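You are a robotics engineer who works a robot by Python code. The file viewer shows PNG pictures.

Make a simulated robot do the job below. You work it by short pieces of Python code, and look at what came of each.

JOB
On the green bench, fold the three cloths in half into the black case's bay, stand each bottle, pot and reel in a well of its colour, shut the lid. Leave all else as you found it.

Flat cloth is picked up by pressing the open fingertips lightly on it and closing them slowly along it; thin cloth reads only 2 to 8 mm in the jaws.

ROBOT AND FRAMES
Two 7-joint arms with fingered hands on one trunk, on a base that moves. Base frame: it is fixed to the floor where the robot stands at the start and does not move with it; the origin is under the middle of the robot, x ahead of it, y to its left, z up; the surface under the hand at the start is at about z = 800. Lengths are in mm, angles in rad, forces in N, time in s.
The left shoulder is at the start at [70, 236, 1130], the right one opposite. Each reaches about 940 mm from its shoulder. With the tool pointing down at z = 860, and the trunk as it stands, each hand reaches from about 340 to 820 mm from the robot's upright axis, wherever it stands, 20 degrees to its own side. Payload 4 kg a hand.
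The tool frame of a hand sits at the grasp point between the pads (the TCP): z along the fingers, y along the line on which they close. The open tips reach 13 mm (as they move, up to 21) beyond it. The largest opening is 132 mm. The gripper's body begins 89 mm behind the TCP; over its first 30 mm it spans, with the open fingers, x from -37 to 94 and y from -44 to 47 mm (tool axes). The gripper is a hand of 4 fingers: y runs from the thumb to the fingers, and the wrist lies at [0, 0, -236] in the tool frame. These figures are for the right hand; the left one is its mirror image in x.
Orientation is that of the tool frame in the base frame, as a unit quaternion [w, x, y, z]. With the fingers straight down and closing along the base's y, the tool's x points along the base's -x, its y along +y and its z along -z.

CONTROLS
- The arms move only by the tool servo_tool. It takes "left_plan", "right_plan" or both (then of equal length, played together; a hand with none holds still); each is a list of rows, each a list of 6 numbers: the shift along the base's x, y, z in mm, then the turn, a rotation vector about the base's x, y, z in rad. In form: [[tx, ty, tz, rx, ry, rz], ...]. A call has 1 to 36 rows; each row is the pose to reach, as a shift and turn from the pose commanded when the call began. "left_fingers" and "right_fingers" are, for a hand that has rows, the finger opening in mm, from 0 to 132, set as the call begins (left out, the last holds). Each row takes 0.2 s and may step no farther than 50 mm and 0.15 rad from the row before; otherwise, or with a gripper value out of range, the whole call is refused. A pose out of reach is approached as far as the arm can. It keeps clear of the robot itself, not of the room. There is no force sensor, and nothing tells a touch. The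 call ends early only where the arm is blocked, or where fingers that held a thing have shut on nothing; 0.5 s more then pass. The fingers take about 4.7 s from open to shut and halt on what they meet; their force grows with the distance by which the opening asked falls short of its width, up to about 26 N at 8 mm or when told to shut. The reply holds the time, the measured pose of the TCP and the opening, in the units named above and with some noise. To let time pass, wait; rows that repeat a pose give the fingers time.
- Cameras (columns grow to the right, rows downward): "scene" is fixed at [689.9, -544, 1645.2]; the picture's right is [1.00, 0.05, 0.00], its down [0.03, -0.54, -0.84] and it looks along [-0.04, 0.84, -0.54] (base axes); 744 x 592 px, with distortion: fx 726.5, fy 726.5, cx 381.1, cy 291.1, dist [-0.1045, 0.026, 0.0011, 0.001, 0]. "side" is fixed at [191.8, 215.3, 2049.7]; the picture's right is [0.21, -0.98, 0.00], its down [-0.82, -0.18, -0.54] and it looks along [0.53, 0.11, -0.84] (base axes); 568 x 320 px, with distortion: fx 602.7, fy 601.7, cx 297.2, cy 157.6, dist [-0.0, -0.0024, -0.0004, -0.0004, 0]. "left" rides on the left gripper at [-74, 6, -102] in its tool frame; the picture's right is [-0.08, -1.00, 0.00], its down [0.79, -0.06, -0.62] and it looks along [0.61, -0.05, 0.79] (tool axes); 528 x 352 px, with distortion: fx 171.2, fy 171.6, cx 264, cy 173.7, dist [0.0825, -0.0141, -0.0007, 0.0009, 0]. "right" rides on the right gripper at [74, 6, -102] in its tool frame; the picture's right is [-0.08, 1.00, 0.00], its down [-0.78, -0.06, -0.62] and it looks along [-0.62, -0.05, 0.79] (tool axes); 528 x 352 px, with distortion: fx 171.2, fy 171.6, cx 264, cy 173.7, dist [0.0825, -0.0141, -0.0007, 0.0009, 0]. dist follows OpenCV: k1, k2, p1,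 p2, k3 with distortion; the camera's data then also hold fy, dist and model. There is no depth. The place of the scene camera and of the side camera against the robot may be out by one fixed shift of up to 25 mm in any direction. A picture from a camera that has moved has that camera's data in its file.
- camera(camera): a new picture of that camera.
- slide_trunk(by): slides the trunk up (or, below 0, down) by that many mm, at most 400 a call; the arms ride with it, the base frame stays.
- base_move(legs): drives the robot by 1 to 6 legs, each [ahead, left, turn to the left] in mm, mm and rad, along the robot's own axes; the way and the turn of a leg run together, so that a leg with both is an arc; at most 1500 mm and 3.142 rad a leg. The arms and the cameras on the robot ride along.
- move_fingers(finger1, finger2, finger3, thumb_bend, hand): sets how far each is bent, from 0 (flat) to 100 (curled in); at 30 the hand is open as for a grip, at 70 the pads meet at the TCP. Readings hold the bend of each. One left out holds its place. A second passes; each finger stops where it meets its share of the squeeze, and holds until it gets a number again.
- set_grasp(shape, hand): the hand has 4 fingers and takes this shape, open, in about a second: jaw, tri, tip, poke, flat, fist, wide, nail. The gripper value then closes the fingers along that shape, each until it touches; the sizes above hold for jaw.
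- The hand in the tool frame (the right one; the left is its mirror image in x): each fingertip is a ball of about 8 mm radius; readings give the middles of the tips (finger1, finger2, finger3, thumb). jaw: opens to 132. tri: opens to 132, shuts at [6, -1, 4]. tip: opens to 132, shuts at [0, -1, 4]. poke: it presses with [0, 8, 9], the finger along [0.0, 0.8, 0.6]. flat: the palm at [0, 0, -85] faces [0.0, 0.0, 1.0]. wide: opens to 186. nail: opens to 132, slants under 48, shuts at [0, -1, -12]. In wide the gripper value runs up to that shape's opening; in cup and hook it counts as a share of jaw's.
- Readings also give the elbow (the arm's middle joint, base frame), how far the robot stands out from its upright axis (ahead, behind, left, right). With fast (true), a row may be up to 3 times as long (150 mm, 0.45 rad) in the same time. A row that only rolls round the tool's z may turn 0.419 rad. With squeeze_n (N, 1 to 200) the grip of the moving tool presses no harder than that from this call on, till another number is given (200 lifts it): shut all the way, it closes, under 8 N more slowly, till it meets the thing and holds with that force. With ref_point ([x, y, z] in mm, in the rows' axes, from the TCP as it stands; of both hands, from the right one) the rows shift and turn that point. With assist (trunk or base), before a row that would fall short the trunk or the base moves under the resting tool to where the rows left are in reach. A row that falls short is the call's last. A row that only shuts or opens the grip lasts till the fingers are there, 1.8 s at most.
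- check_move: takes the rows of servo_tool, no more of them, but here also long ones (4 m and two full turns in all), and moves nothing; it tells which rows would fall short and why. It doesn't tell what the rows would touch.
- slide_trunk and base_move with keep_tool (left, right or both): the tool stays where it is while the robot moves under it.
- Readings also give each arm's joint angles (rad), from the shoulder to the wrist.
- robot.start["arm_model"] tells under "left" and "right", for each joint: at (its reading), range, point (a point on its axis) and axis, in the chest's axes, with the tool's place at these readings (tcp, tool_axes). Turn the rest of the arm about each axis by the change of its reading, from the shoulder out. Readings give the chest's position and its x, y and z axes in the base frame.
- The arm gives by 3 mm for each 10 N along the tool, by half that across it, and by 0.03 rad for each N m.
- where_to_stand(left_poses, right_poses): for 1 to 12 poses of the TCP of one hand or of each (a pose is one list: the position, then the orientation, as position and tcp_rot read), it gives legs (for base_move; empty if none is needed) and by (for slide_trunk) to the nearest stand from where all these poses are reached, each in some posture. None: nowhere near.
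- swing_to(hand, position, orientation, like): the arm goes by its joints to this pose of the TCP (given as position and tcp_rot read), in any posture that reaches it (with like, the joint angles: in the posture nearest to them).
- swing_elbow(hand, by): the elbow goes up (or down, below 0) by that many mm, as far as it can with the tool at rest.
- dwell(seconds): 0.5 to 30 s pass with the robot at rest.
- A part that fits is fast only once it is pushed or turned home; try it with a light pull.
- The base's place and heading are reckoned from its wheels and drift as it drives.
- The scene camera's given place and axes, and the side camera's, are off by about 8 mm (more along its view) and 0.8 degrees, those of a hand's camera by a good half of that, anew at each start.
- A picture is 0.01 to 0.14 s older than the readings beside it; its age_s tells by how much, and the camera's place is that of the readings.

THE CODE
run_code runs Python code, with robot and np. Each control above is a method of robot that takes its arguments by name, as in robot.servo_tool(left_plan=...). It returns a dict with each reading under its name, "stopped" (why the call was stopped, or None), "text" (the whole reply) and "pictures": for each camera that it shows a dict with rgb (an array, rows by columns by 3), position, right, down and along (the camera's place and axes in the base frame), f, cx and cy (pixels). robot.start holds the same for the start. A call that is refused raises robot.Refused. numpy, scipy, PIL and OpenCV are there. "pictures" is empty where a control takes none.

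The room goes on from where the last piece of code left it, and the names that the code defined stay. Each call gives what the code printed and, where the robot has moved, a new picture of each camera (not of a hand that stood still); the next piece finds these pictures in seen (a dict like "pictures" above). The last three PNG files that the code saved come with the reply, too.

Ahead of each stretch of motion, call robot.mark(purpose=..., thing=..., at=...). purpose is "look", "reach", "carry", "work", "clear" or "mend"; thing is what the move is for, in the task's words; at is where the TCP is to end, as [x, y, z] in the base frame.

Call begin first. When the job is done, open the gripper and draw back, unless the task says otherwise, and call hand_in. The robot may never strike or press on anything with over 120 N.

Request:
begin()

```text
The code runs in /workdir/runs/start0.
time: 0.0
left_position: [376.0, 416.3, 1049.3]
left_tcp_rot: [-0.002, 0.0, 1.0, 0.004]
left_gripper_width: 131.8
left_shape: jaw
left_bend: [30.0, 30.0, 30.0, 30.0]
left_fingertips: [[-22.5, 74.6, 4.6], [-0.2, 73.2, 5.4], [23.7, 74.0, 5.4], [0.2, -75.8, 4.2]]
left_joint angles: [0.091, 2.409, 0.093, 2.117, -1.21, 0.784, -2.445]
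left_elbow: [77.0, 466.0, 1392.1]
right_position: [554.0, 60.9, 1081.3]
right_tcp_rot: [-0.004, 0.0, 1.0, -0.004]
right_gripper_width: 132.0
right_shape: jaw
right_bend: [30.0, 30.0, 30.0, 30.0]
right_fingertips: [[23.0, 73.9, 5.0], [-0.3, 74.6, 4.5], [-23.0, 74.2, 4.8], [0.2, -74.3, 4.3]]
right_joint angles: [2.407, -0.243, -2.227, 1.063, -1.29, 1.114, 1.175]
right_elbow: [306.0, -127.9, 1363.0]
trunk travel left (down, up): [-609.0, 331.0]
robot x, y, heading: [-4.7, -2.3, -0.001]
stands out: [610.0, 290.0, 550.0, 300.0]
chest position: [3.3, 2.2, 1129.6]
chest axes: [[1.0, 0.0, -0.0028], [0.0, 1.0, -0.0019], [0.0028, 0.0019, 1.0]]
at 0 s; pictures: scene, right, left, side
```

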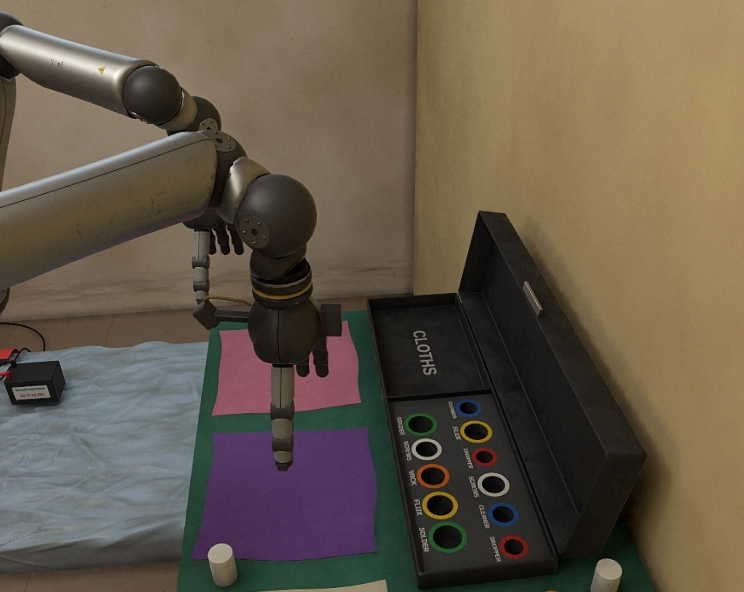

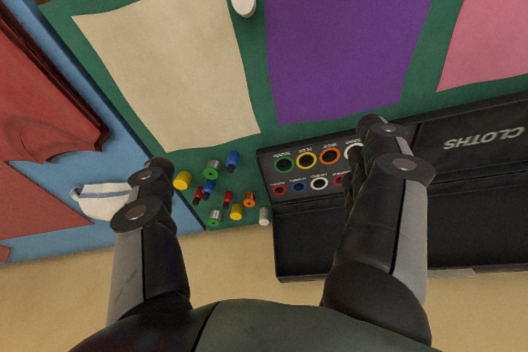

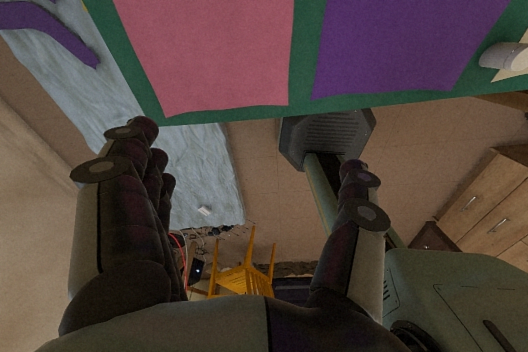

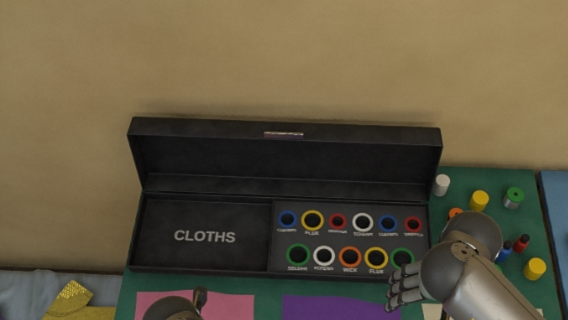

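```python
import numpy as np, cv2, os, json
from PIL import Image
st=robot.start
print(st.keys())
for k,v in st['pictures'].items():
    print(k,{a:(b if a!='rgb' else b.shape) for a,b in v.items()})
print(json.dumps(st['arm_model'])[:3000])
def up(p,name,box=None,s=3):
    im=Image.fromarray(p['rgb'] if isinstance(p,dict) else p)
    if box: im=im.crop(box)
    im=im.resize((int(im.width*s),int(im.height*s)),Image.BICUBIC)
    im.save(name)
P0=st['pictures']
up(P0['right'],'a.png',s=3)
up(P0['side'],'b.png',s=3)
up(P0['scene'],'c.png',(170,180,680,592),s=3)
```

```text
dict_keys(['stopped', 'text', 'time', 'left_position', 'left_tcp_rot', 'left_gripper_width', 'left_shape', 'left_bend', 'left_fingertips', 'left_joint angles', 'left_elbow', 'right_position', 'right_tcp_rot', 'right_gripper_width', 'right_shape', 'right_bend', 'right_fingertips', 'right_joint angles', 'right_elbow', 'trunk travel left (down, up)', 'robot x, y, heading', 'stands out', 'chest position', 'chest axes', 'pictures', 'arm_model'])
scene {'position': array([ 689.9, -544. , 1645.2]), 'right': array([0.9988, 0.0498, 0.    ]), 'down': array([ 0.0269, -0.5393, -0.8417]), 'along': array([-0.0419,  0.8406, -0.54  ]), 'f': 726.5, 'cx': 381.1, 'cy': 291.1, 'fy': 726.5, 'dist': array([-0.1045,  0.026 ,  0.0011,  0.001 ,  0.    ]), 'model': 'radial', 'age_s': 0.105, 'rgb': (592, 744, 3)}
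right {'position': array([ 481.4,   67.3, 1183.1]), 'right': array([ 0.0757,  0.997 , -0.0102]), 'down': array([ 0.79  , -0.0538,  0.6108]), 'along': array([ 0.6085, -0.0543, -0.7918]), 'f': 171.2, 'cx': 264.0, 'cy': 173.7, 'fy': 171.6, 'dist': array([ 0.0825, -0.0141, -0.0007,  0.0009,  0.    ]), 'model': 'radial', 'age_s': 0.122, 'rgb': (352, 528, 3)}
left {'position': array([ 450. ,  420.2, 1150.5]), 'right': array([ 0.0791, -0.9968, -0.009 ]), 'down': array([-0.7821, -0.0677,  0.6195]), 'along': array([-0.6181, -0.042 , -0.785 ]), 'f': 171.2, 'cx': 264.0, 'cy': 173.7, 'fy': 171.6, 'dist': array([ 0.0825, -0.0141, -0.0007,  0.0009,  0.    ]), 'model': 'radial', 'age_s': 0.132, 'rgb': (352, 528, 3)}
side {'position': array([ 191.8,  215.3, 2049.7]), 'right': array([ 0.2097, -0.9778,  0.    ]), 'down': array([-0.8203, -0.1759, -0.5443]), 'along': array([ 0.5322,  0.1141, -0.8389]), 'f': 602.7, 'cx': 297.2, 'cy': 157.6, 'fy': 601.7, 'dist': array([-0.    , -0.0024, -0.0004, -0.0004,  0.    ]), 'model': 'radial', 'age_s': 0.111, 'rgb': (320, 568, 3)}
{"left": {"at": [0.09146, 2.4089, 0.0925, 2.11761, -1.21004, 0.7833, -2.44486], "range": [[-1.15192, 2.96706], [-0.40143, 2.56563], [-2.56563, 2.56563], [0.03491, 2.51327], [-1.46608, 1.46608], [-2.00713, 2.00713], [-3.00197, 3.00197]], "point": [[66.8, 160.1, 0.8], [66.8, 233.3, 0.9], [59.5, 302.9, 78.2], [73.5, 463.0, 263.3], [333.7, 366.0, 214.8], [369.4, 409.2, 159.9], [369.5, 409.9, 104.9]], "axis": [[0.0, -1.0, -0.0019], [0.9956, -0.0002, 0.0942], [0.07, -0.6675, -0.7413], [0.1547, 0.7414, -0.653], [-0.4526, -0.5343, -0.7139], [-0.767, 0.6416, 0.0062], [-0.0028, -0.0129, 0.9999]], "slides": [false, false, false, false, false, false, false], "tcp": [370.1, 412.3, -76.4], "tool_axes": [[-1.0, -0.0001, -0.0028], [-0.0002,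 0.9999, 0.0129], [0.0028, 0.0129, -0.9999]]}, "right": {"at": [2.40646, -0.2426, -2.22617, 1.06325, -1.28997, 1.113, 1.17426], "range": [[-1.15192, 2.96706], [-0.40143, 2.56563], [-2.56563, 2.56563], [0.03491, 2.51327], [-1.46608, 1.46608], [-2.00713, 2.00713], [-3.00197, 3.00197]], "point": [[66.8, -164.4, 0.1], [66.8, -237.7, 0.0], [134.5, -212.8, 75.3], [302.5, -130.5, 233.7], [483.5, 85.5, 226.2], [548.4, 58.1, 191.6], [548.3, 57.8, 136.6]], "axis": [[0.0, -1.0, -0.0019], [0.7436, 0.0013, -0.6686], [0.649, 0.2388, 0.7223], [-0.6874, 0.5908, 0.4223], [0.4088, -0.1658, 0.8974], [0.3863, 0.9224, -0.0055], [-0.0011, -0.0055, -1.0]], "slides": [false, false, false, false, false, false, false], "tcp": [548.1, 56.8, -44.8], "tool_axes": [[-1.0, 0.0001, 0.0011], [0.0001, 1.0, -0.0055], [-0.0011, -0.0055, -1.0]]}}
at 0 s; pictures: a.png, b.png, c.png
```

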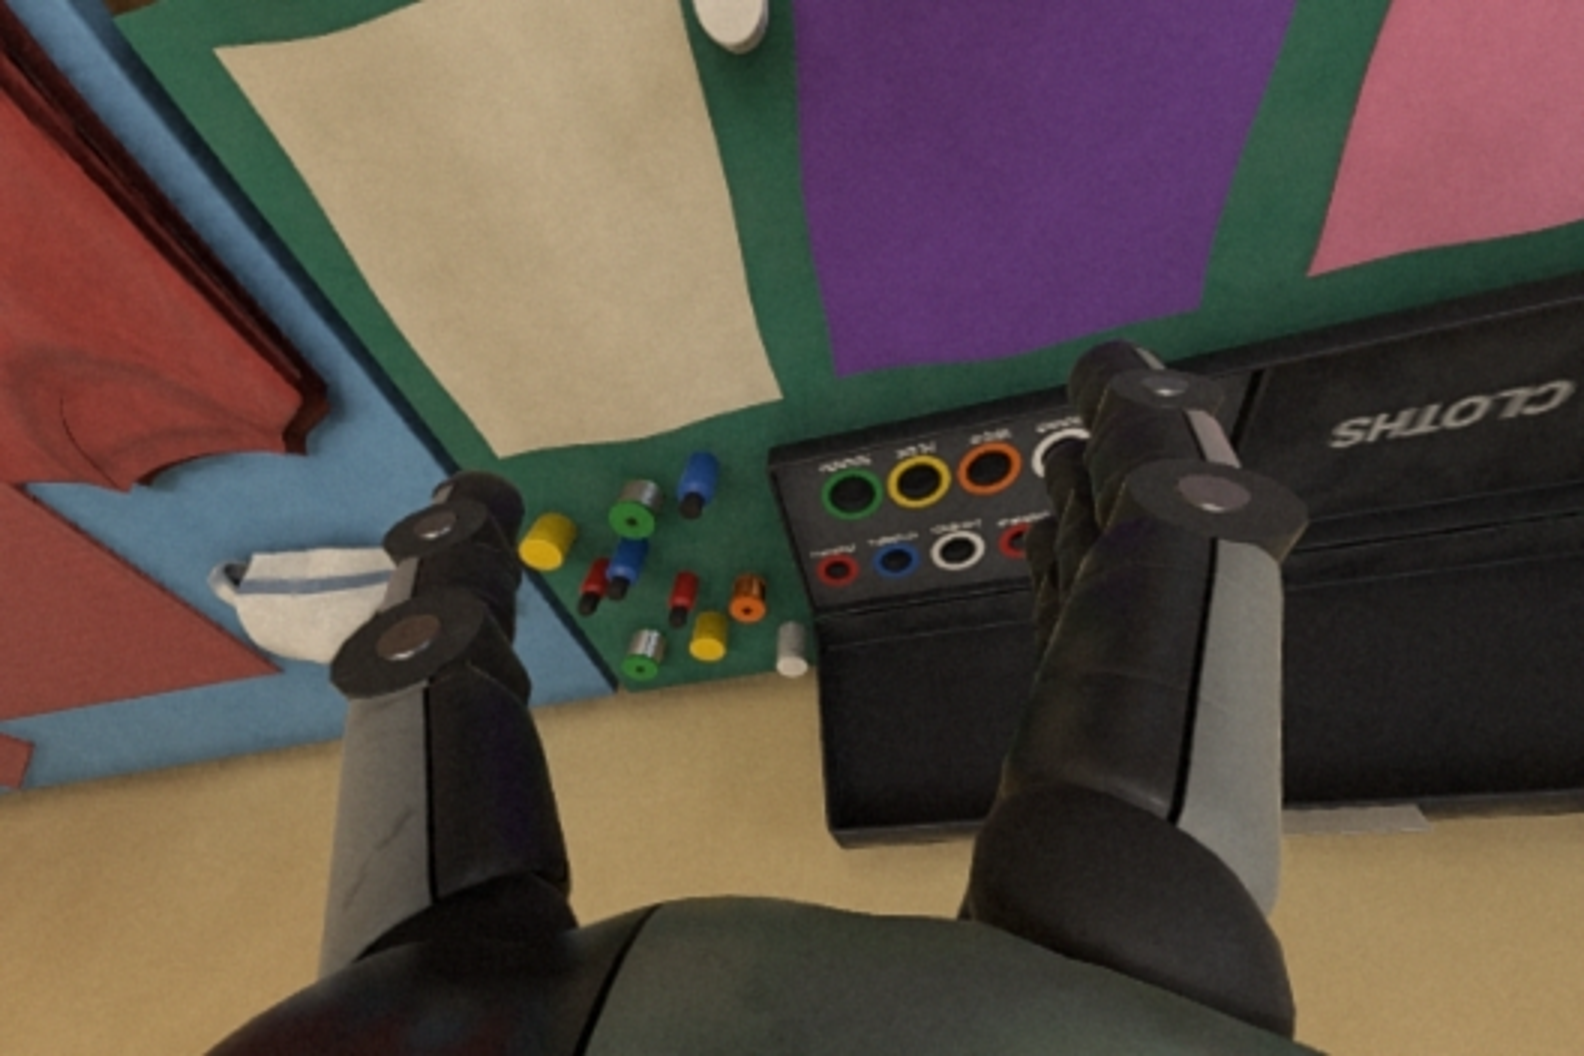

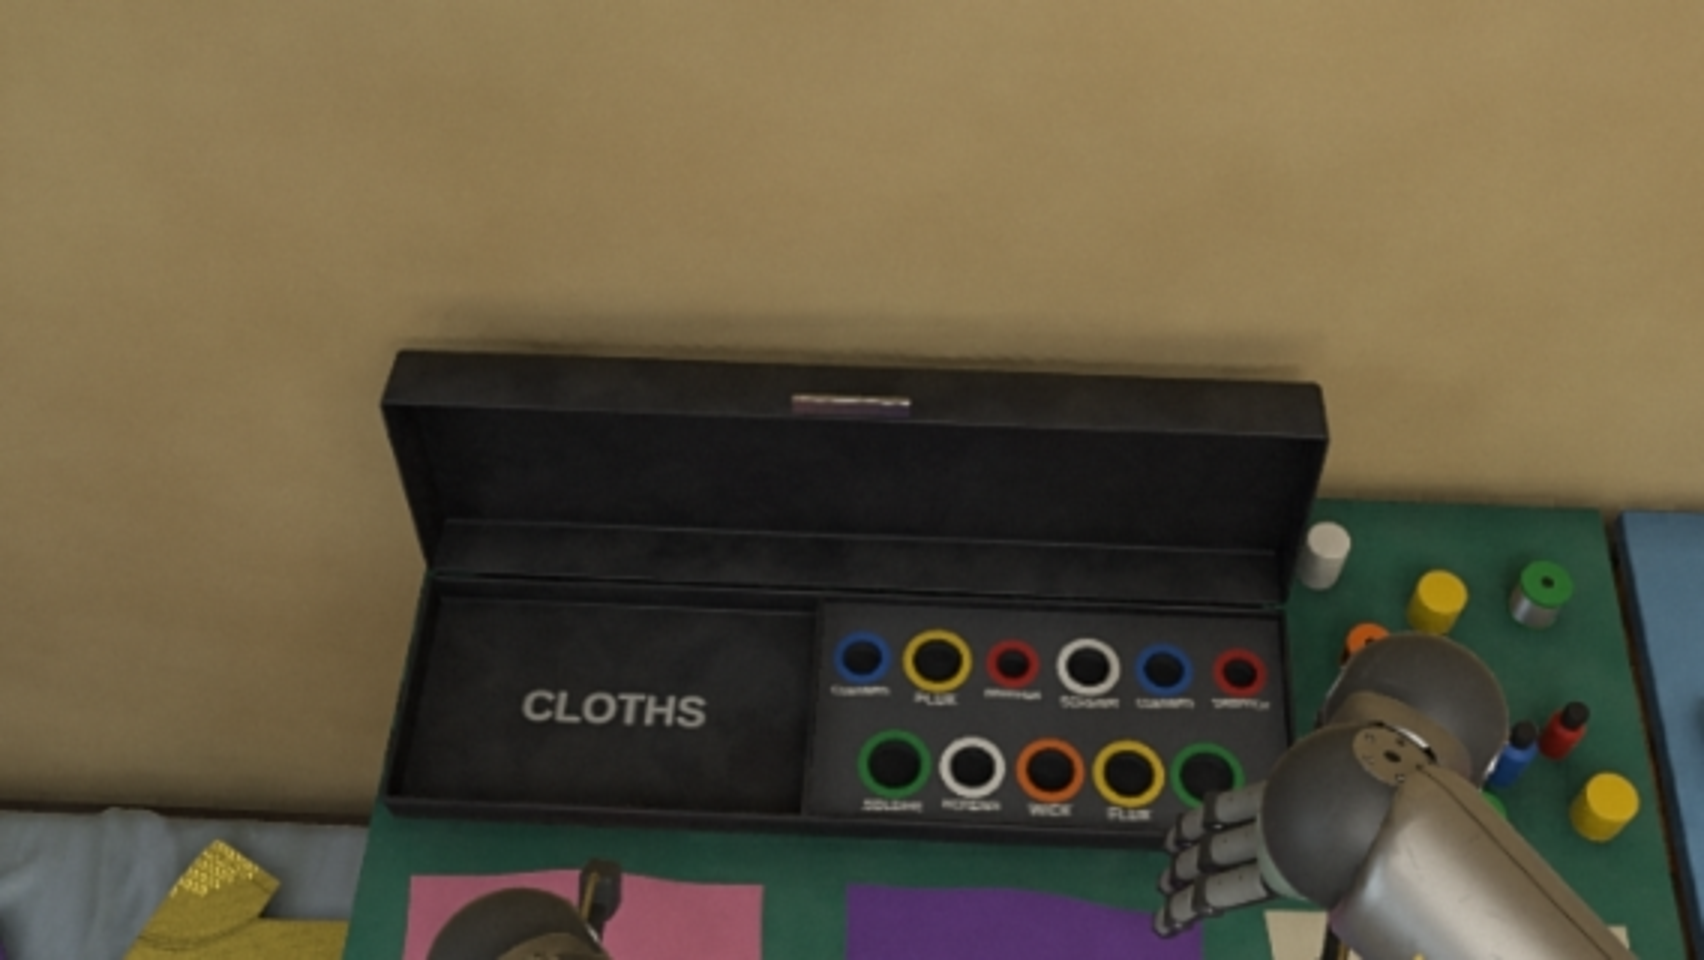

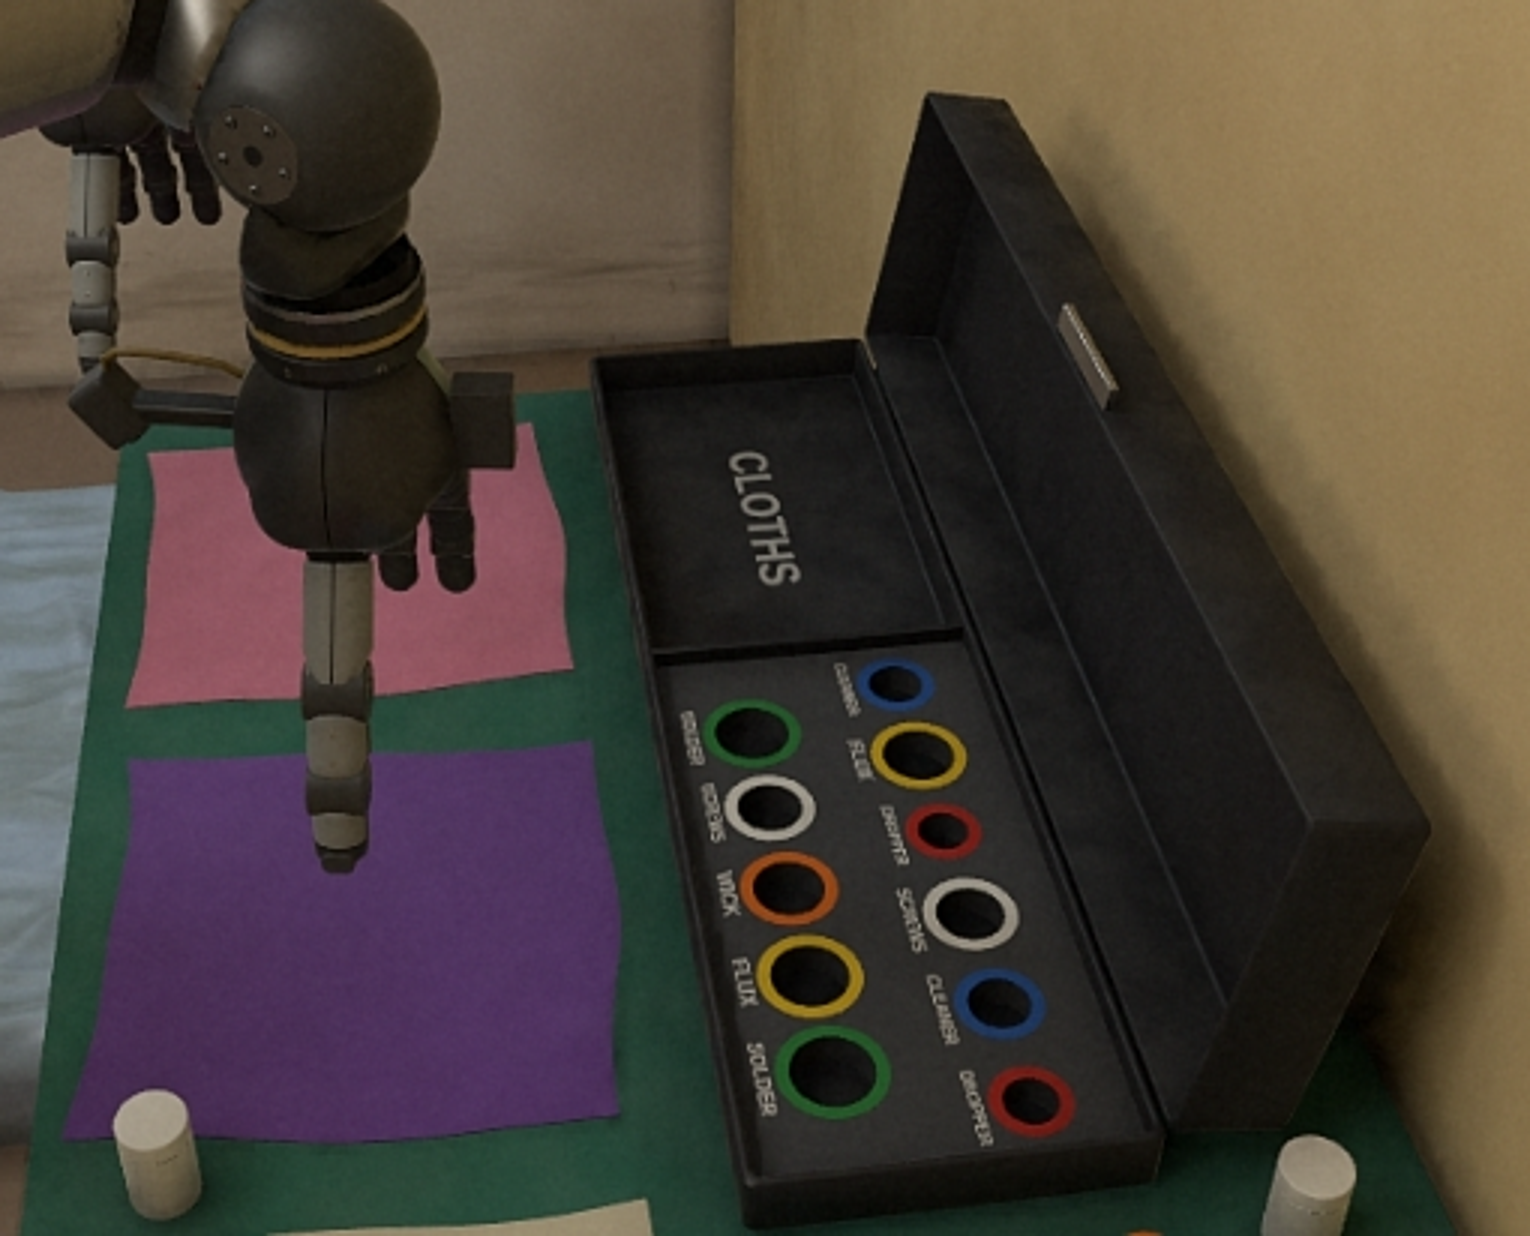

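```python
from scipy.spatial.transform import Rotation as Rot
from scipy.optimize import least_squares
np.set_printoptions(precision=1,suppress=True,linewidth=160)
def Kmat(p): return np.array([[p['f'],0,p['cx']],[0,p['fy'],p['cy']],[0,0,1.]])
def Rmat(p):
    R=np.array([p['right'],p['down'],p['along']],float)
    u,s,vt=np.linalg.svd(R); return u@vt
def ray(p,uv):
    uv=np.array(uv,float).reshape(-1,1,2)
    n=cv2.undistortPointsIter(uv,Kmat(p),np.array(p['dist'],float),None,None,(cv2.TERM_CRITERIA_COUNT|cv2.TERM_CRITERIA_EPS,100,1e-9)).reshape(-1,2)
    d=np.c_[n,np.ones(len(n))]@Rmat(p)
    return d/np.linalg.norm(d,axis=1,keepdims=True)
def onz(p,uv,z):
    d=ray(p,uv); o=np.array(p['position'],float)
    r=o+d*((z-o[2])/d[:,2])[:,None]
    return r[0] if np.ndim(uv)==1 else r
def proj(p,X):
    X0=np.array(X,float); X=X0.reshape(-1,3)
    c=(X-np.array(p['position']))@Rmat(p).T
    x=c[:,0]/c[:,2]; y=c[:,1]/c[:,2]; k1,k2,p1,p2,k3=p['dist']
    r2=x*x+y*y; f=1+k1*r2+k2*r2**2+k3*r2**3
    xd=x*f+2*p1*x*y+p2*(r2+2*x*x); yd=y*f+p1*(r2+2*y*y)+2*p2*x*y
    r=np.c_[p['f']*xd+p['cx'],p['fy']*yd+p['cy']]
    return r[0] if X0.ndim==1 else r
def tri(obs):
    A=np.zeros((3,3)); b=np.zeros(3)
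    for p,uv in obs:
        d=ray(p,uv)[0]; M=np.eye(3)-np.outer(d,d); A+=M; b+=M@np.array(p['position'])
    X=np.linalg.solve(A,b)
    return X,[np.round(proj(p,X)-uv,1) for p,uv in obs]
S,D,Rr,L=P0['scene'],P0['side'],P0['right'],P0['left']
def sc(u,v): return np.array([170+(u+.5)/3-.5,180+(v+.5)/3-.5])
def d3(u,v): return np.array([(u+.5)/3-.5,(v+.5)/3-.5])
pts={
'blueA':[(S,sc(896,685)),(D,d3(862,658))],
'yelB':[(S,sc(918,756)),(D,d3(937,661))],
'redA':[(S,sc(943,831)),(D,d3(1012,664))],
'whB':[(S,sc(971,914)),(D,d3(1088,667)),(Rr,d3(957,550))],
'blueB':[(S,sc(999,1003)),(D,d3(1164,670)),(Rr,d3(896,560))],
'redB':[(S,sc(1031,1101)),(D,d3(1239,673)),(Rr,d3(837,570))],
'grA':[(S,sc(752,733)),(D,d3(895,764))],
'whA':[(S,sc(770,808)),(D,d3(972,767))],
'or':[(S,sc(789,888)),(D,d3(1050,771)),(Rr,d3(989,468))],
'yelA':[(S,sc(810,977)),(D,d3(1128,774)),(Rr,d3(918,481))],
'grB':[(S,sc(832,1072)),(D,d3(1207,777)),(Rr,d3(852,493))],
'pink_far_R':[(S,sc(573,668)),(D,d3(762,885)),(Rr,d3(1309,275))],
'pink_far_L':[(S,sc(532,424)),(D,d3(411,877))],
'pur_far_L':[(S,sc(592,741)),(D,d3(847,885)),(Rr,d3(1200,307))],
'pur_far_R':[(S,sc(619,1114)),(Rr,d3(837,377))],
'tan_far_L':[(S,sc(647,1200)),(D,d3(1265,911)),(Rr,d3(781,399))],
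'tan_far_R':[(D,d3(1627,927)),(Rr,d3(499,457))],
'lidTL_in':[(S,sc(928,94)),(D,d3(383,404))],
'lidTL_out':[(S,sc(1004,99)),(D,d3(400,352))],
'lidTR_in':[(S,sc(1311,822)),(D,d3(1327,438)),(Rr,d3(833,832))],
'lidTR_out':[(S,sc(1430,822)),(D,d3(1322,384))],
'caseFL':[(S,sc(591,358)),(D,d3(384,797))],
'caseBL':[(S,sc(862,340)),(D,d3(428,572))],
'caseFR':[(S,sc(746,1188)),(Rr,d3(768,466))],
'caseBR':[(S,sc(1164,1133)),(D,d3(1286,607))],
'white2top':[(S,sc(1317,1164)),(D,d3(1328,541)),(Rr,d3(793,664))],
}
for k,o in pts.items():
    X,e=tri(o); print(k,X,e)
up(L,'a.png',s=3)
```

```text
blueA [791.7 366.9 837. ] [array([ 1.6, -1. ]), array([0.2, 1.4])]
yelB [800.8 311.4 836.9] [array([ 1.8, -1.1]), array([0.2, 1.5])]
redA [810.1 256.2 837.4] [array([ 1.7, -1.1]), array([0.2, 1.4])]
whB [818.9 200.2 822.8] [array([-0. ,  5.9]), array([-0.4,  4.6]), array([3.2, 4.8])]
blueB [827.3 143.9 824. ] [array([-0.3,  6. ]), array([-0.4,  4.7]), array([2.9, 4.9])]
redB [836.7  88.  824.2] [array([-0.6,  6.1]), array([-0.1,  4.7]), array([2.9, 4.8])]
grA [712.6 324.6 837.3] [array([ 1.8, -1.1]), array([0.3, 1.5])]
whA [722.3 269.7 836.5] [array([ 1.9, -1.1]), array([0.3, 1.6])]
or [728.5 213.6 825. ] [array([-0.5,  4.7]), array([-0.1,  4.8]), array([3.3, 5.2])]
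yelA [737.7 157.5 824.8] [array([-0.8,  4.7]), array([0.1, 5. ]), array([3.1, 5.3])]
grB [746.4 101.6 825.6] [array([-1.2,  4.7]), array([-0.1,  5.2]), array([2.8, 5.5])]
pink_far_R [608.3 399.3 803.2] [array([0.4, 3.4]), array([0.2, 5.1]), array([4.4, 5.5])]
pink_far_L [565.9 645.7 810.2] [array([ 1.9, -1.1]), array([0.3, 2. ])]
pur_far_L [621.9 340.3 802.7] [array([-0.3,  3.3]), array([0.2, 4.7]), array([3.6, 5.4])]
pur_far_R [643.8  89.7 806.2] [array([-5.3,  3.9]), array([2.1, 3.4])]
tan_far_L [663.3  46.4 807.3] [array([-2. ,  2.3]), array([0.7, 4.9]), array([2.6, 5.4])]
tan_far_R [ 713.  -212.9  782.2] [array([1.3, 6. ]), array([2.7, 4.3])]
lidTL_in [ 816.7  707.4 1031. ] [array([ 1.4, -1. ]), array([0.1, 1.6])]
lidTL_out [ 865.9  715.  1024.9] [array([ 1.3, -0.9]), array([0.1, 1.4])]
lidTR_in [ 927.7   70.4 1017.8] [array([1.6, 9.5]), array([-1.1,  3.9]), array([3.6, 7.1])]
lidTR_out [ 973.6   77.5 1028.7] [array([ 0.8, -0.5]), array([0. , 0.6])]
caseFL [605.1 671.3 848.3] [array([ 2.3, -1.4]), array([0.3, 2.6])]
caseBL [786.8 705.4 846.7] [array([ 2.2, -1.5]), array([0.2, 2.3])]
caseFR [702.   32.2 833.4] [array([-5.5,  4.7]), array([2.2, 3.1])]
caseBR [892.5  62.5 853.1] [array([ 2. , -1.2]), array([0.2, 1.4])]
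white2top [952.   37.1 847.1] [array([-0.6,  8.7]), array([-0.9,  4.5]), array([2.8, 5.1])]
at 0 s; pictures: a.png
```

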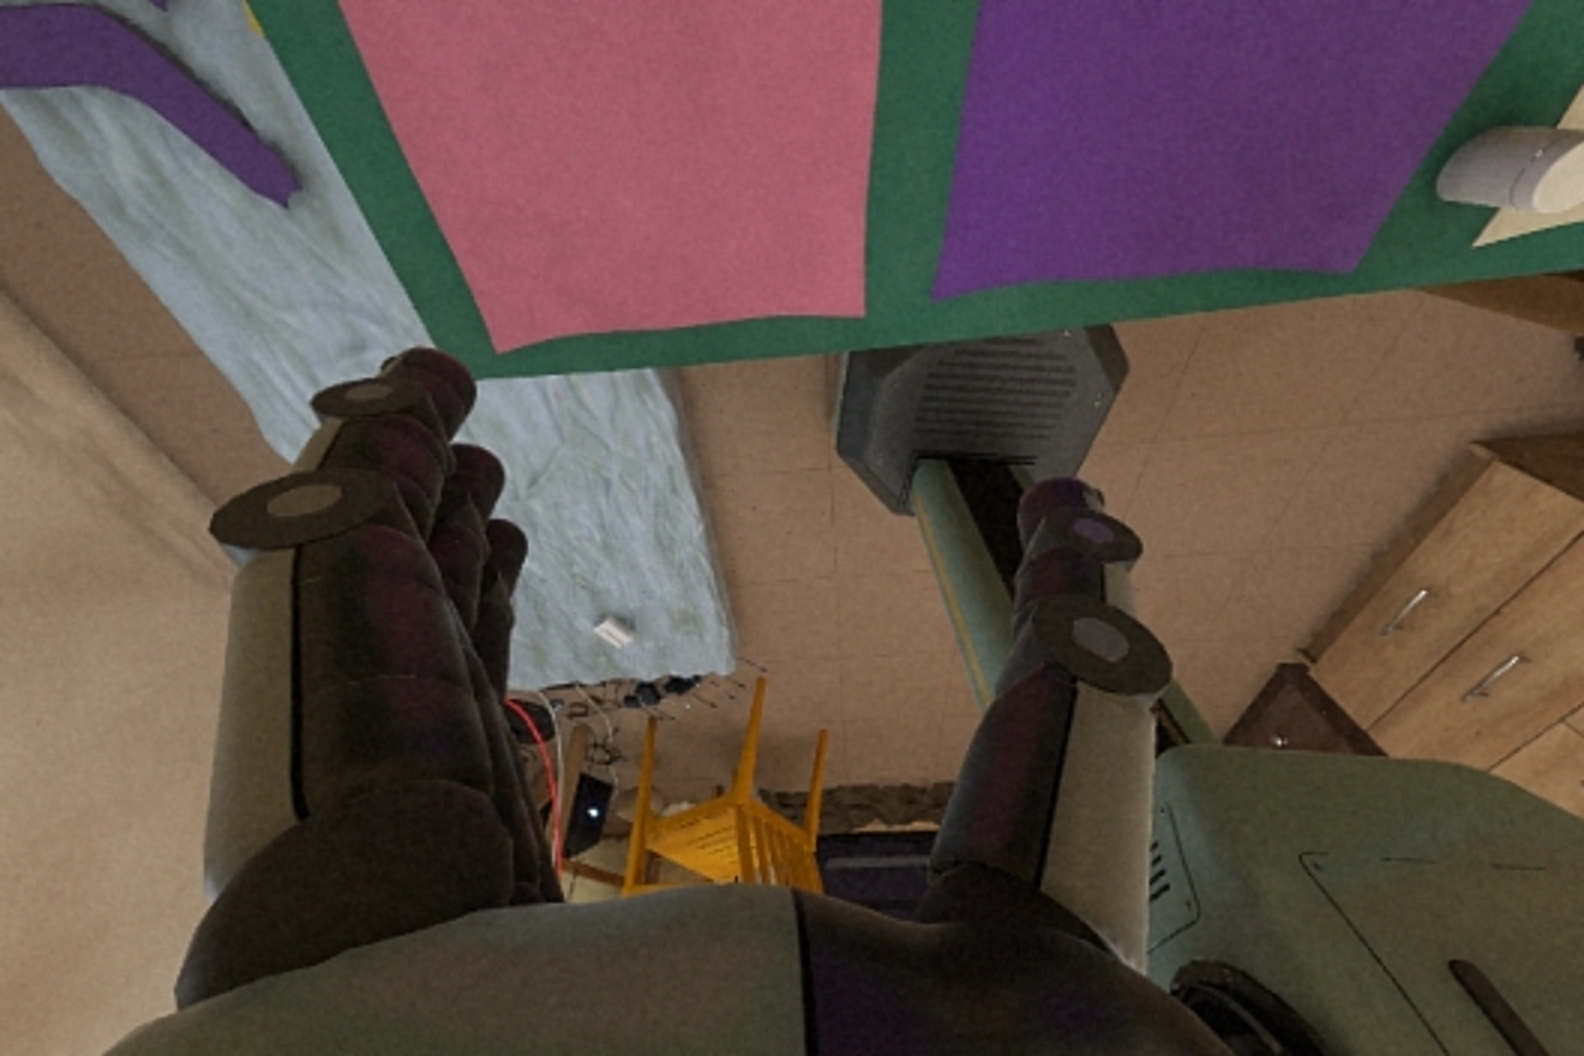

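```python
def q2R(q): return Rot.from_quat([q[1],q[2],q[3],q[0]]).as_matrix()
def R2q(R):
    q=Rot.from_matrix(R).as_quat(); return [q[3],q[0],q[1],q[2]]
def grab(cam,n=4):
    acc=None; ps=[]
    for i in range(n):
        r=robot.camera(camera=cam); p=r['pictures'][cam]; ps.append(p)
        acc=p['rgb'].astype(float) if acc is None else acc+p['rgb']
    q=dict(ps[-1]); q['rgb']=np.clip(acc/n+.5,0,255).astype(np.uint8); q['f32']=(acc/n).astype(np.float32)
    for k in ['position','right','down','along']: q[k]=np.mean([pp[k] for pp in ps],0)
    q['r']={k:v for k,v in r.items() if k!='pictures'}; q['cam']=cam
    return q
G0={c:grab(c,6) for c in ['scene','side','left','right']}
print(G0['scene']['r']['text'])
def tips_world(r,h):
    return np.array(r[h+'_position'])+np.array(r[h+'_fingertips'])@q2R(r[h+'_tcp_rot']).T
def show(p,name,box=None,s=3,pts=None,gamma=1.0,grid=0,circ=None,lines=None):
    im=p['rgb']
    if gamma!=1: im=(255*(im/255.)**gamma).astype(np.uint8)
    if box is None: box=(0,0,im.shape[1],im.shape[0])
    box=[int(b) for b in box]
    im=np.array(Image.fromarray(im).crop(box).resize((int((box[2]-box[0])*s),int((box[3]-box[1])*s)),Image.BICUBIC))
    f=lambda uv:(int(round(((uv[0]-box[0]+.5)*s-.5)*16)),int(round(((uv[1]-box[1]+.5)*s-.5)*16)))
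    if grid:
        for x in range((box[0]//grid+1)*grid,box[2],grid):
            X=f((x,0))[0]//16; cv2.line(im,(X,0),(X,8),(255,255,0),1); cv2.putText(im,str(x),(X-12,20),0,.4,(255,255,0),1)
            for y in range((box[1]//grid+1)*grid,box[3],grid):
                cv2.circle(im,f((x,y)),16,(255,255,0),-1,cv2.LINE_AA,4)
        for y in range((box[1]//grid+1)*grid,box[3],grid):
            Y=f((0,y))[1]//16; cv2.line(im,(0,Y),(8,Y),(255,255,0),1); cv2.putText(im,str(y),(10,Y+4),0,.4,(255,255,0),1)
    if pts is not None:
        for uv in np.array(pts).reshape(-1,2):
            if np.all(np.abs(uv)<5000): cv2.circle(im,f(uv),40,(0,255,255),-1,cv2.LINE_AA,4)
    if circ is not None:
        for uv,rr in circ:
            if np.all(np.abs(uv)<5000): cv2.circle(im,f(uv),int(rr*s*16),(0,255,0),1,cv2.LINE_AA,4)
    if lines is not None:
        for ln in lines:
            ln=np.array(ln)
            if np.all(np.abs(ln)<5000): cv2.polylines(im,[np.array([f(q) for q in ln],np.int32)],False,(255,0,255),1,cv2.LINE_AA,4)
    if name: Image.fromarray(im).save(name)
    return im
r0=G0['scene']['r']
T=np.r_[tips_world(r0,'right'),tips_world(r0,'left')]
def ballc(p,T): return [(proj(p,t),8*p['f']/((t-p['position'])@p['along'])) for t in T]
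show(G0['scene'],'a.png',(170,200,370,490),5,circ=ballc(G0['scene'],T),gamma=.6,grid=20)
show(G0['side'],'b.png',(340,200,500,320),8,circ=ballc(G0['side'],T),gamma=.6,grid=20)
show(G0['right'],'c.png',None,3,circ=ballc(G0['right'],T[:4]),gamma=.6,grid=20)
```

```text
taken
Traceback (most recent call last):
  File "code3", line 45, in <module>
    T=np.r_[tips_world(r0,'right'),tips_world(r0,'left')]
            ~~~~~~~~~~^^^^^^^^^^^^
  File "code3", line 17, in tips_world
    return np.array(r[h+'_position'])+np.array(r[h+'_fingertips'])@q2R(r[h+'_tcp_rot']).T
                    ~^^^^^^^^^^^^^^^
KeyError: 'right_position'
at 0 s; pictures: none, as the robot has not moved
```

```python
print(G0['scene']['r'])
r0=st
T=np.r_[tips_world(r0,'right'),tips_world(r0,'left')]
def ballc(p,T): return [(proj(p,t),8*p['f']/((t-p['position'])@p['along'])) for t in T]
show(G0['scene'],'a.png',(170,200,370,490),4,circ=ballc(G0['scene'],T),gamma=.6,grid=20)
show(G0['side'],'b.png',(340,200,500,320),8,circ=ballc(G0['side'],T),gamma=.6,grid=20)
show(G0['right'],'c.png',None,3,circ=ballc(G0['right'],T[:4]),gamma=.6,grid=20)
print(T)
for c in G0: print(c,G0[c]['position'],G0[c]['along'].round(4).tolist())
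```

```text
{'stopped': None, 'text': 'taken', 'taken': ''}
[[ 531.   134.8 1075.9]
 [ 554.3  135.5 1076.2]
 [ 577.   135.1 1075.7]
 [ 553.8  -13.4 1077.6]
 [ 398.5  490.9 1045.2]
 [ 376.2  489.5 1044.5]
 [ 352.3  490.3 1044.6]
 [ 375.8  340.5 1044.5]]
scene [ 689.9 -544.  1645.2] [-0.0419, 0.8406, -0.54]
side [ 191.8  215.3 2049.7] [0.5322, 0.1141, -0.8389]
left [ 450.   420.2 1150.5] [-0.6181, -0.042, -0.785]
right [ 481.4   67.3 1183.1] [0.6085, -0.0543, -0.7918]
at 0 s; pictures: a.png, b.png, c.png
```

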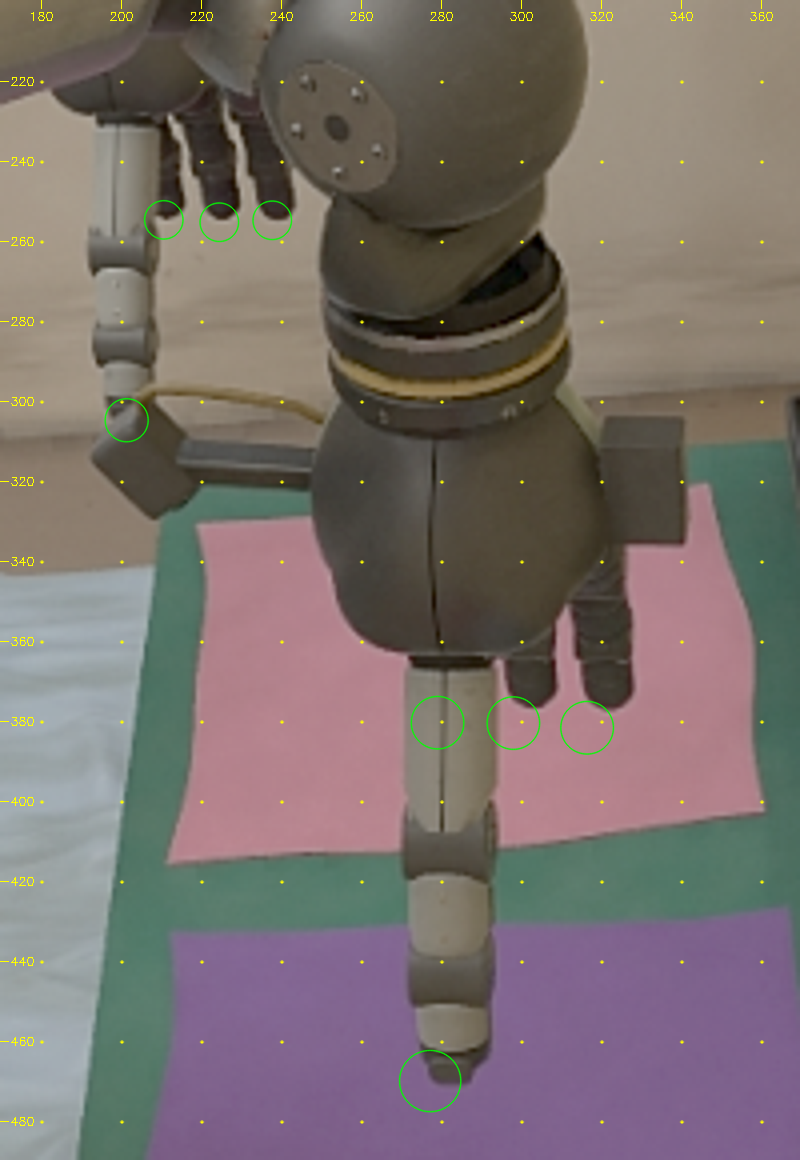

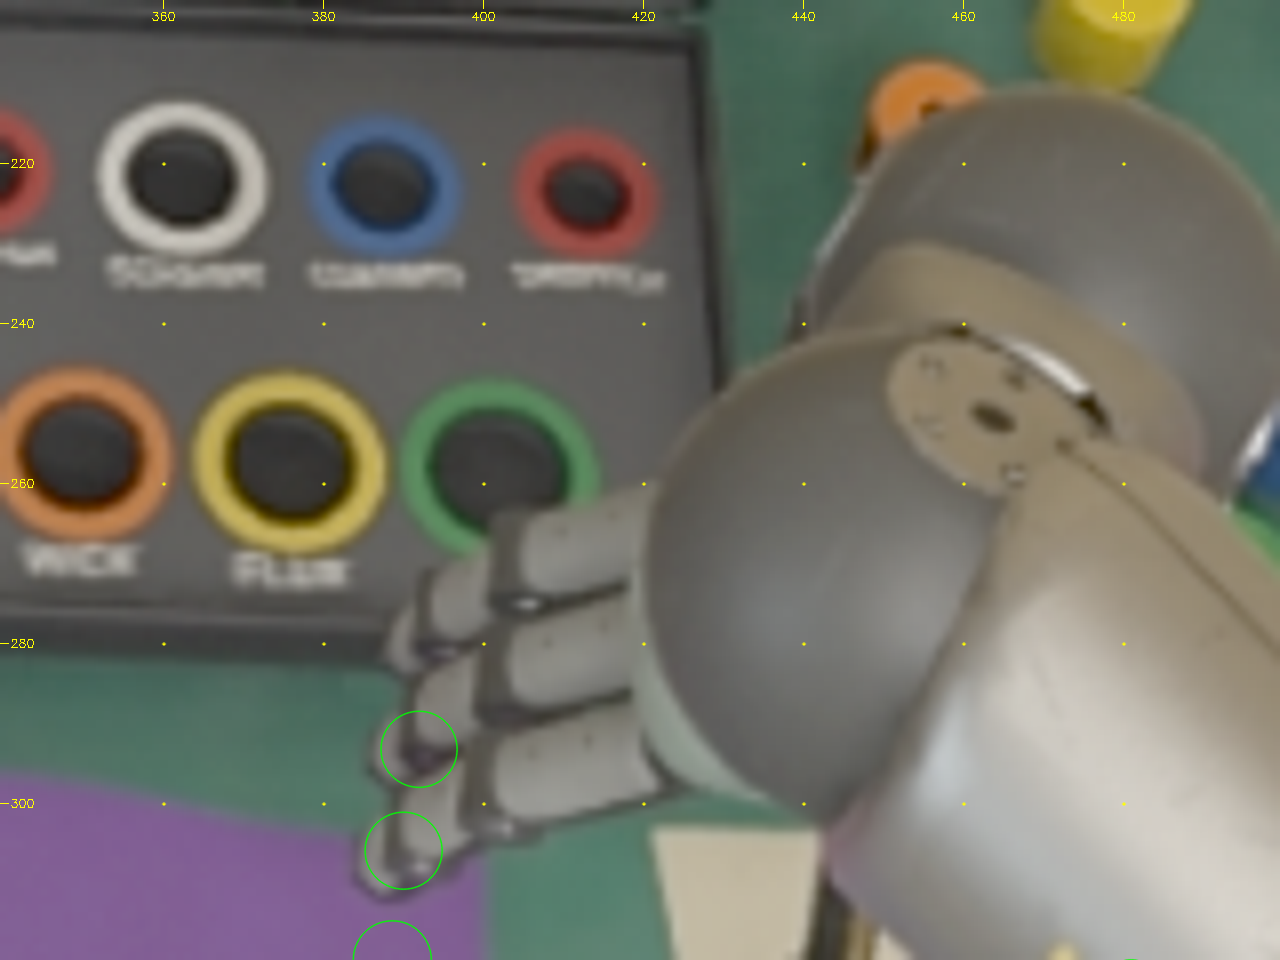

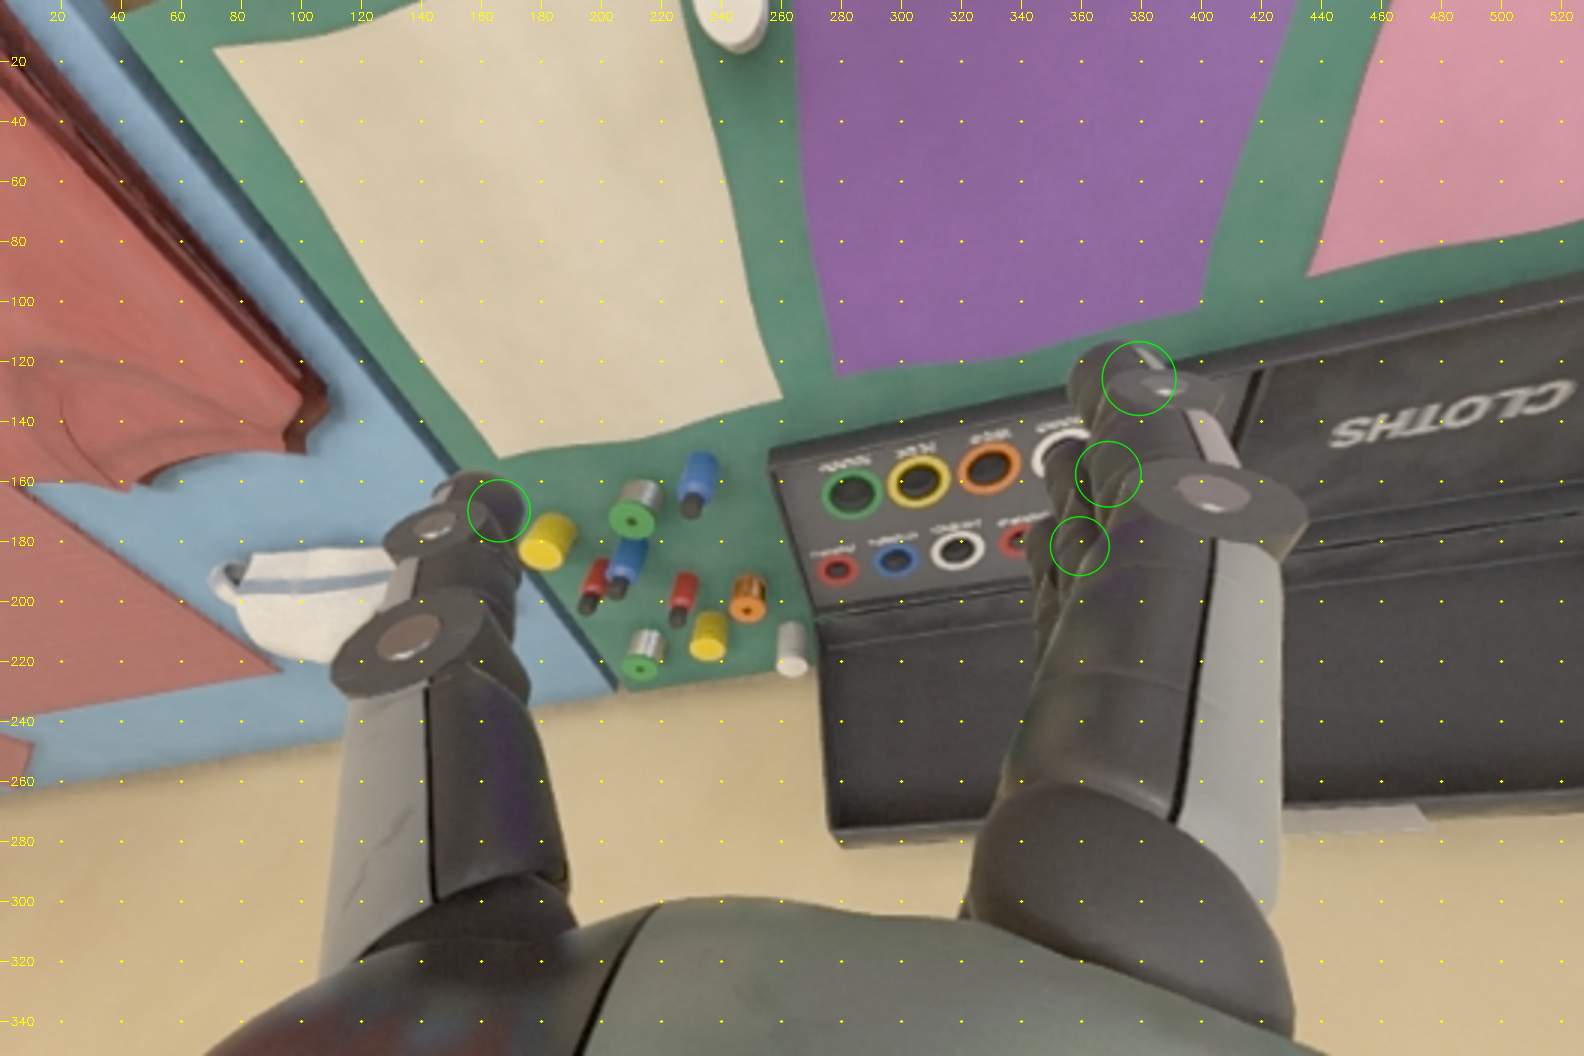

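```python
TH=np.radians(10.3)
def BR(th=None):
    th=TH if th is None else th
    return np.array([[np.cos(th),-np.sin(th),0],[np.sin(th),np.cos(th),0],[0,0,1]])
def b2w(X): return np.array(X,float)@BR().T
def w2b(X): return np.array(X,float)@BR()
def samp(p,uv):
    im=p.get('f32'); 
    if im is None: im=p['rgb'].astype(np.float32)
    sh=uv.shape[:-1]; uv=uv.reshape(-1,2).astype(np.float32)
    n=len(uv); W=1024; pad=(-n)%W
    uv=np.r_[uv,np.zeros((pad,2),np.float32)].reshape(-1,W,2)
    return cv2.remap(im,uv[...,0],uv[...,1],cv2.INTER_CUBIC).reshape(-1,3)[:n].reshape(*sh,3)
def ringfit(p,X,rout=23,it=3):
    # fit outer edge of a coloured ring on the horizontal plane through X; returns pixel of centre, radius, inner radius
    X=np.array(X,float).copy()
    for k in range(it):
        a=np.linspace(0,2*np.pi,72,endpoint=False); rs=np.arange(6,rout+9,.25)
        Pw=X+np.stack([np.cos(a)[:,None]*rs,np.sin(a)[:,None]*rs,0*a[:,None]*rs],-1)
        C=samp(p,proj(p,Pw.reshape(-1,3)).reshape(72,-1,2))
        mid=np.median(C[:,np.argmin(abs(rs-(rout-3)))],0); bg=np.median(C[:,np.argmin(abs(rs-(rout+4)))],0)
        d=mid-bg; s=(C-bg)@d/(d@d)
        E=[];E2=[]
        for i in range(72):
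            w=np.where((rs>rout-8)&(rs<rout+3))[0]; j=w[np.argmax(s[i,w])]; pk=s[i,j]
            if pk<.6: continue
            jj=j
            while jj<len(rs)-1 and s[i,jj]>pk/2: jj+=1
            if jj<len(rs)-1: r=rs[jj-1]+.25*(s[i,jj-1]-pk/2)/(s[i,jj-1]-s[i,jj]); E.append([r*np.cos(a[i]),r*np.sin(a[i])])
            jj=j; lo=(pk+np.median(s[:,4]))/2
            while jj>0 and s[i,jj]>lo: jj-=1
            if jj>0: E2.append([rs[jj]*np.cos(a[i]),rs[jj]*np.sin(a[i])])
        E=np.array(E);E2=np.array(E2)
        if len(E)<25: return None
        f=least_squares(lambda q:np.hypot(*(E-q[:2]).T)-q[2],[0,0,rout],loss='cauchy',f_scale=.4)
        ri=np.median(np.hypot(*(E2-f.x[:2]).T)) if len(E2) else 0
        X[:2]+=f.x[:2]; rout=f.x[2]
    return proj(p,X),rout,ri,np.mean(abs(f.fun)<.8)*len(E)/72
VIEW={'S0':G0['scene'],'D0':G0['side'],'R0':G0['right'],'L0':G0['left']}
for k,h in [('R0','right'),('L0','left')]:
    VIEW[k]['tcp']=np.array(st[h+'_position']); VIEW[k]['Rt']=q2R(st[h+'_tcp_rot']); VIEW[k]['stand']=0
OBS={}
nm={id(S):'S0',id(D):'D0',id(Rr):'R0',id(L):'L0'}
for k,o in pts.items():
    for p,uv in o: OBS.setdefault(k,{})[nm[id(p)]]=np.array(uv)
RINGS={'blueA':21,'yelB':24,'redA':19,'whB':23,'blueB':21,'redB':19,'grA':25,'whA':23,'or':24,'yelA':24,'grB':25}
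for k,ro in RINGS.items():
    for v,uv in list(OBS[k].items()):
        p=VIEW[v]; f=ringfit(p,onz(p,uv,828),ro)
        print(k,v,uv,f)
        if f and f[3]>.5: OBS[k][v]=f[0]
```

```text
blueA S0 [468.3 408. ] (array([468.1, 407.7]), np.float64(21.487299395918292), np.float64(14.497930716367359), np.float64(1.0))
blueA D0 [287. 219.] (array([287. , 218.7]), np.float64(21.60337242511826), np.float64(14.000858787572113), np.float64(1.0))
yelB S0 [475.7 431.7] (array([475.7, 431.1]), np.float64(25.43738126094834), np.float64(18.75208768923863), np.float64(1.0))
yelB D0 [312. 220.] (array([312. , 219.8]), np.float64(25.600140524034295), np.float64(18.498945791860105), np.float64(1.0))
redA S0 [484.  456.7] (array([484. , 456.5]), np.float64(19.551239381306512), np.float64(12.499603376610624), np.float64(1.0))
redA D0 [337. 221.] (array([337.1, 220.8]), np.float64(19.98880500936685), np.float64(11.749760267588076), np.float64(1.0))
whB S0 [493.3 484.3] (array([493., 484.]), np.float64(23.420929300929412), np.float64(16.998639501687066), np.float64(1.0))
whB D0 [362.3 222. ] (array([362.3, 221.8]), np.float64(23.572634585064453), np.float64(16.501215330063946), np.float64(1.0))
whB R0 [318.7 183. ] (array([318.7, 183.2]), np.float64(22.8046921802694), np.float64(15.74620843994921), np.float64(0.9722222222222222))
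blueB S0 [502.7 514. ] (array([502.7, 513.9]), np.float64(21.49513462861821), np.float64(14.750870999110013), np.float64(1.0))
blueB D0 [387.7 223. ] (array([387.5, 222.8]), np.float64(21.724703975533405), np.float64(14.24657686699909), np.float64(1.0))
blueB R0 [298.3 186.3] (array([298.3, 186.5]), np.float64(21.23326330880565), np.float64(13.250817362858477), np.float64(0.875))
redB S0 [513.3 546.7] (array([513.2, 546.5]), np.float64(19.492127670282624), np.float64(12.749602024729283), np.float64(1.0))
redB D0 [412.7 224. ] (array([412.7, 223.8]), np.float64(19.926831243045825), np.float64(11.755309811099982), np.float64(0.9444444444444444))
redB R0 [278.7 189.7] (array([278.8, 189.7]), np.float64(19.570864295265647), np.float64(10.875010895043653), np.float64(0.8472222222222222))
grA S0 [420.3 424. ] (array([420.2, 423.8]), np.float64(26.38635839822137), np.float64(19.75038650468219), np.float64(1.0))
grA D0 [298.  254.3] (array([297.7, 254.1]), np.float64(26.602319138582526), np.float64(19.25088085705456), np.float64(0.9722222222222222))
whA S0 [426.3 449. ] (array([426.1, 448.7]), np.float64(23.459714295404343), np.float64(16.750874028067322), np.float64(1.0))
whA D0 [323.7 255.3] (array([323.6, 255.2]), np.float64(23.577232271663636), np.float64(16.49986841246666), np.float64(1.0))
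or S0 [432.7 475.7] (array([432.5, 475.5]), np.float64(24.474124689806064), np.float64(17.749933270499703), np.float64(1.0))
or D0 [349.7 256.7] (array([349.6, 256.3]), np.float64(24.65742952477325), np.float64(17.251698386394096), np.float64(0.9583333333333334))
or R0 [329.3 155.7] (array([329.2, 155.9]), np.float64(23.68960473170454), np.float64(16.502691162839895), np.float64(0.9583333333333334))
yelA S0 [439.7 505.3] (array([439.5, 504.8]), np.float64(25.472760604694756), np.float64(18.751635225974212), np.float64(1.0))
yelA D0 [375.7 257.7] (array([375.7, 257.4]), np.float64(25.652019035067692), np.float64(18.49906957064248), np.float64(1.0))
yelA R0 [305.7 160. ] (array([305.7, 160.3]), np.float64(24.63655829299956), np.float64(17.74652356693072), np.float64(0.9861111111111112))
grB S0 [447. 537.] (array([447.1, 536.6]), np.float64(26.48602465017657), np.float64(19.998838909170125), np.float64(1.0))
grB D0 [402.  258.7] (array([401.9, 258.5]), np.float64(26.668033915360404), np.float64(19.499811820504103), np.float64(0.7361111111111112))
grB R0 [283.7 164. ] (array([283.6, 164.6]), np.float64(25.46589695655656), np.float64(18.750572534819284), np.float64(0.9166666666666666))
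at 0 s; pictures: none, as the robot has not moved
```

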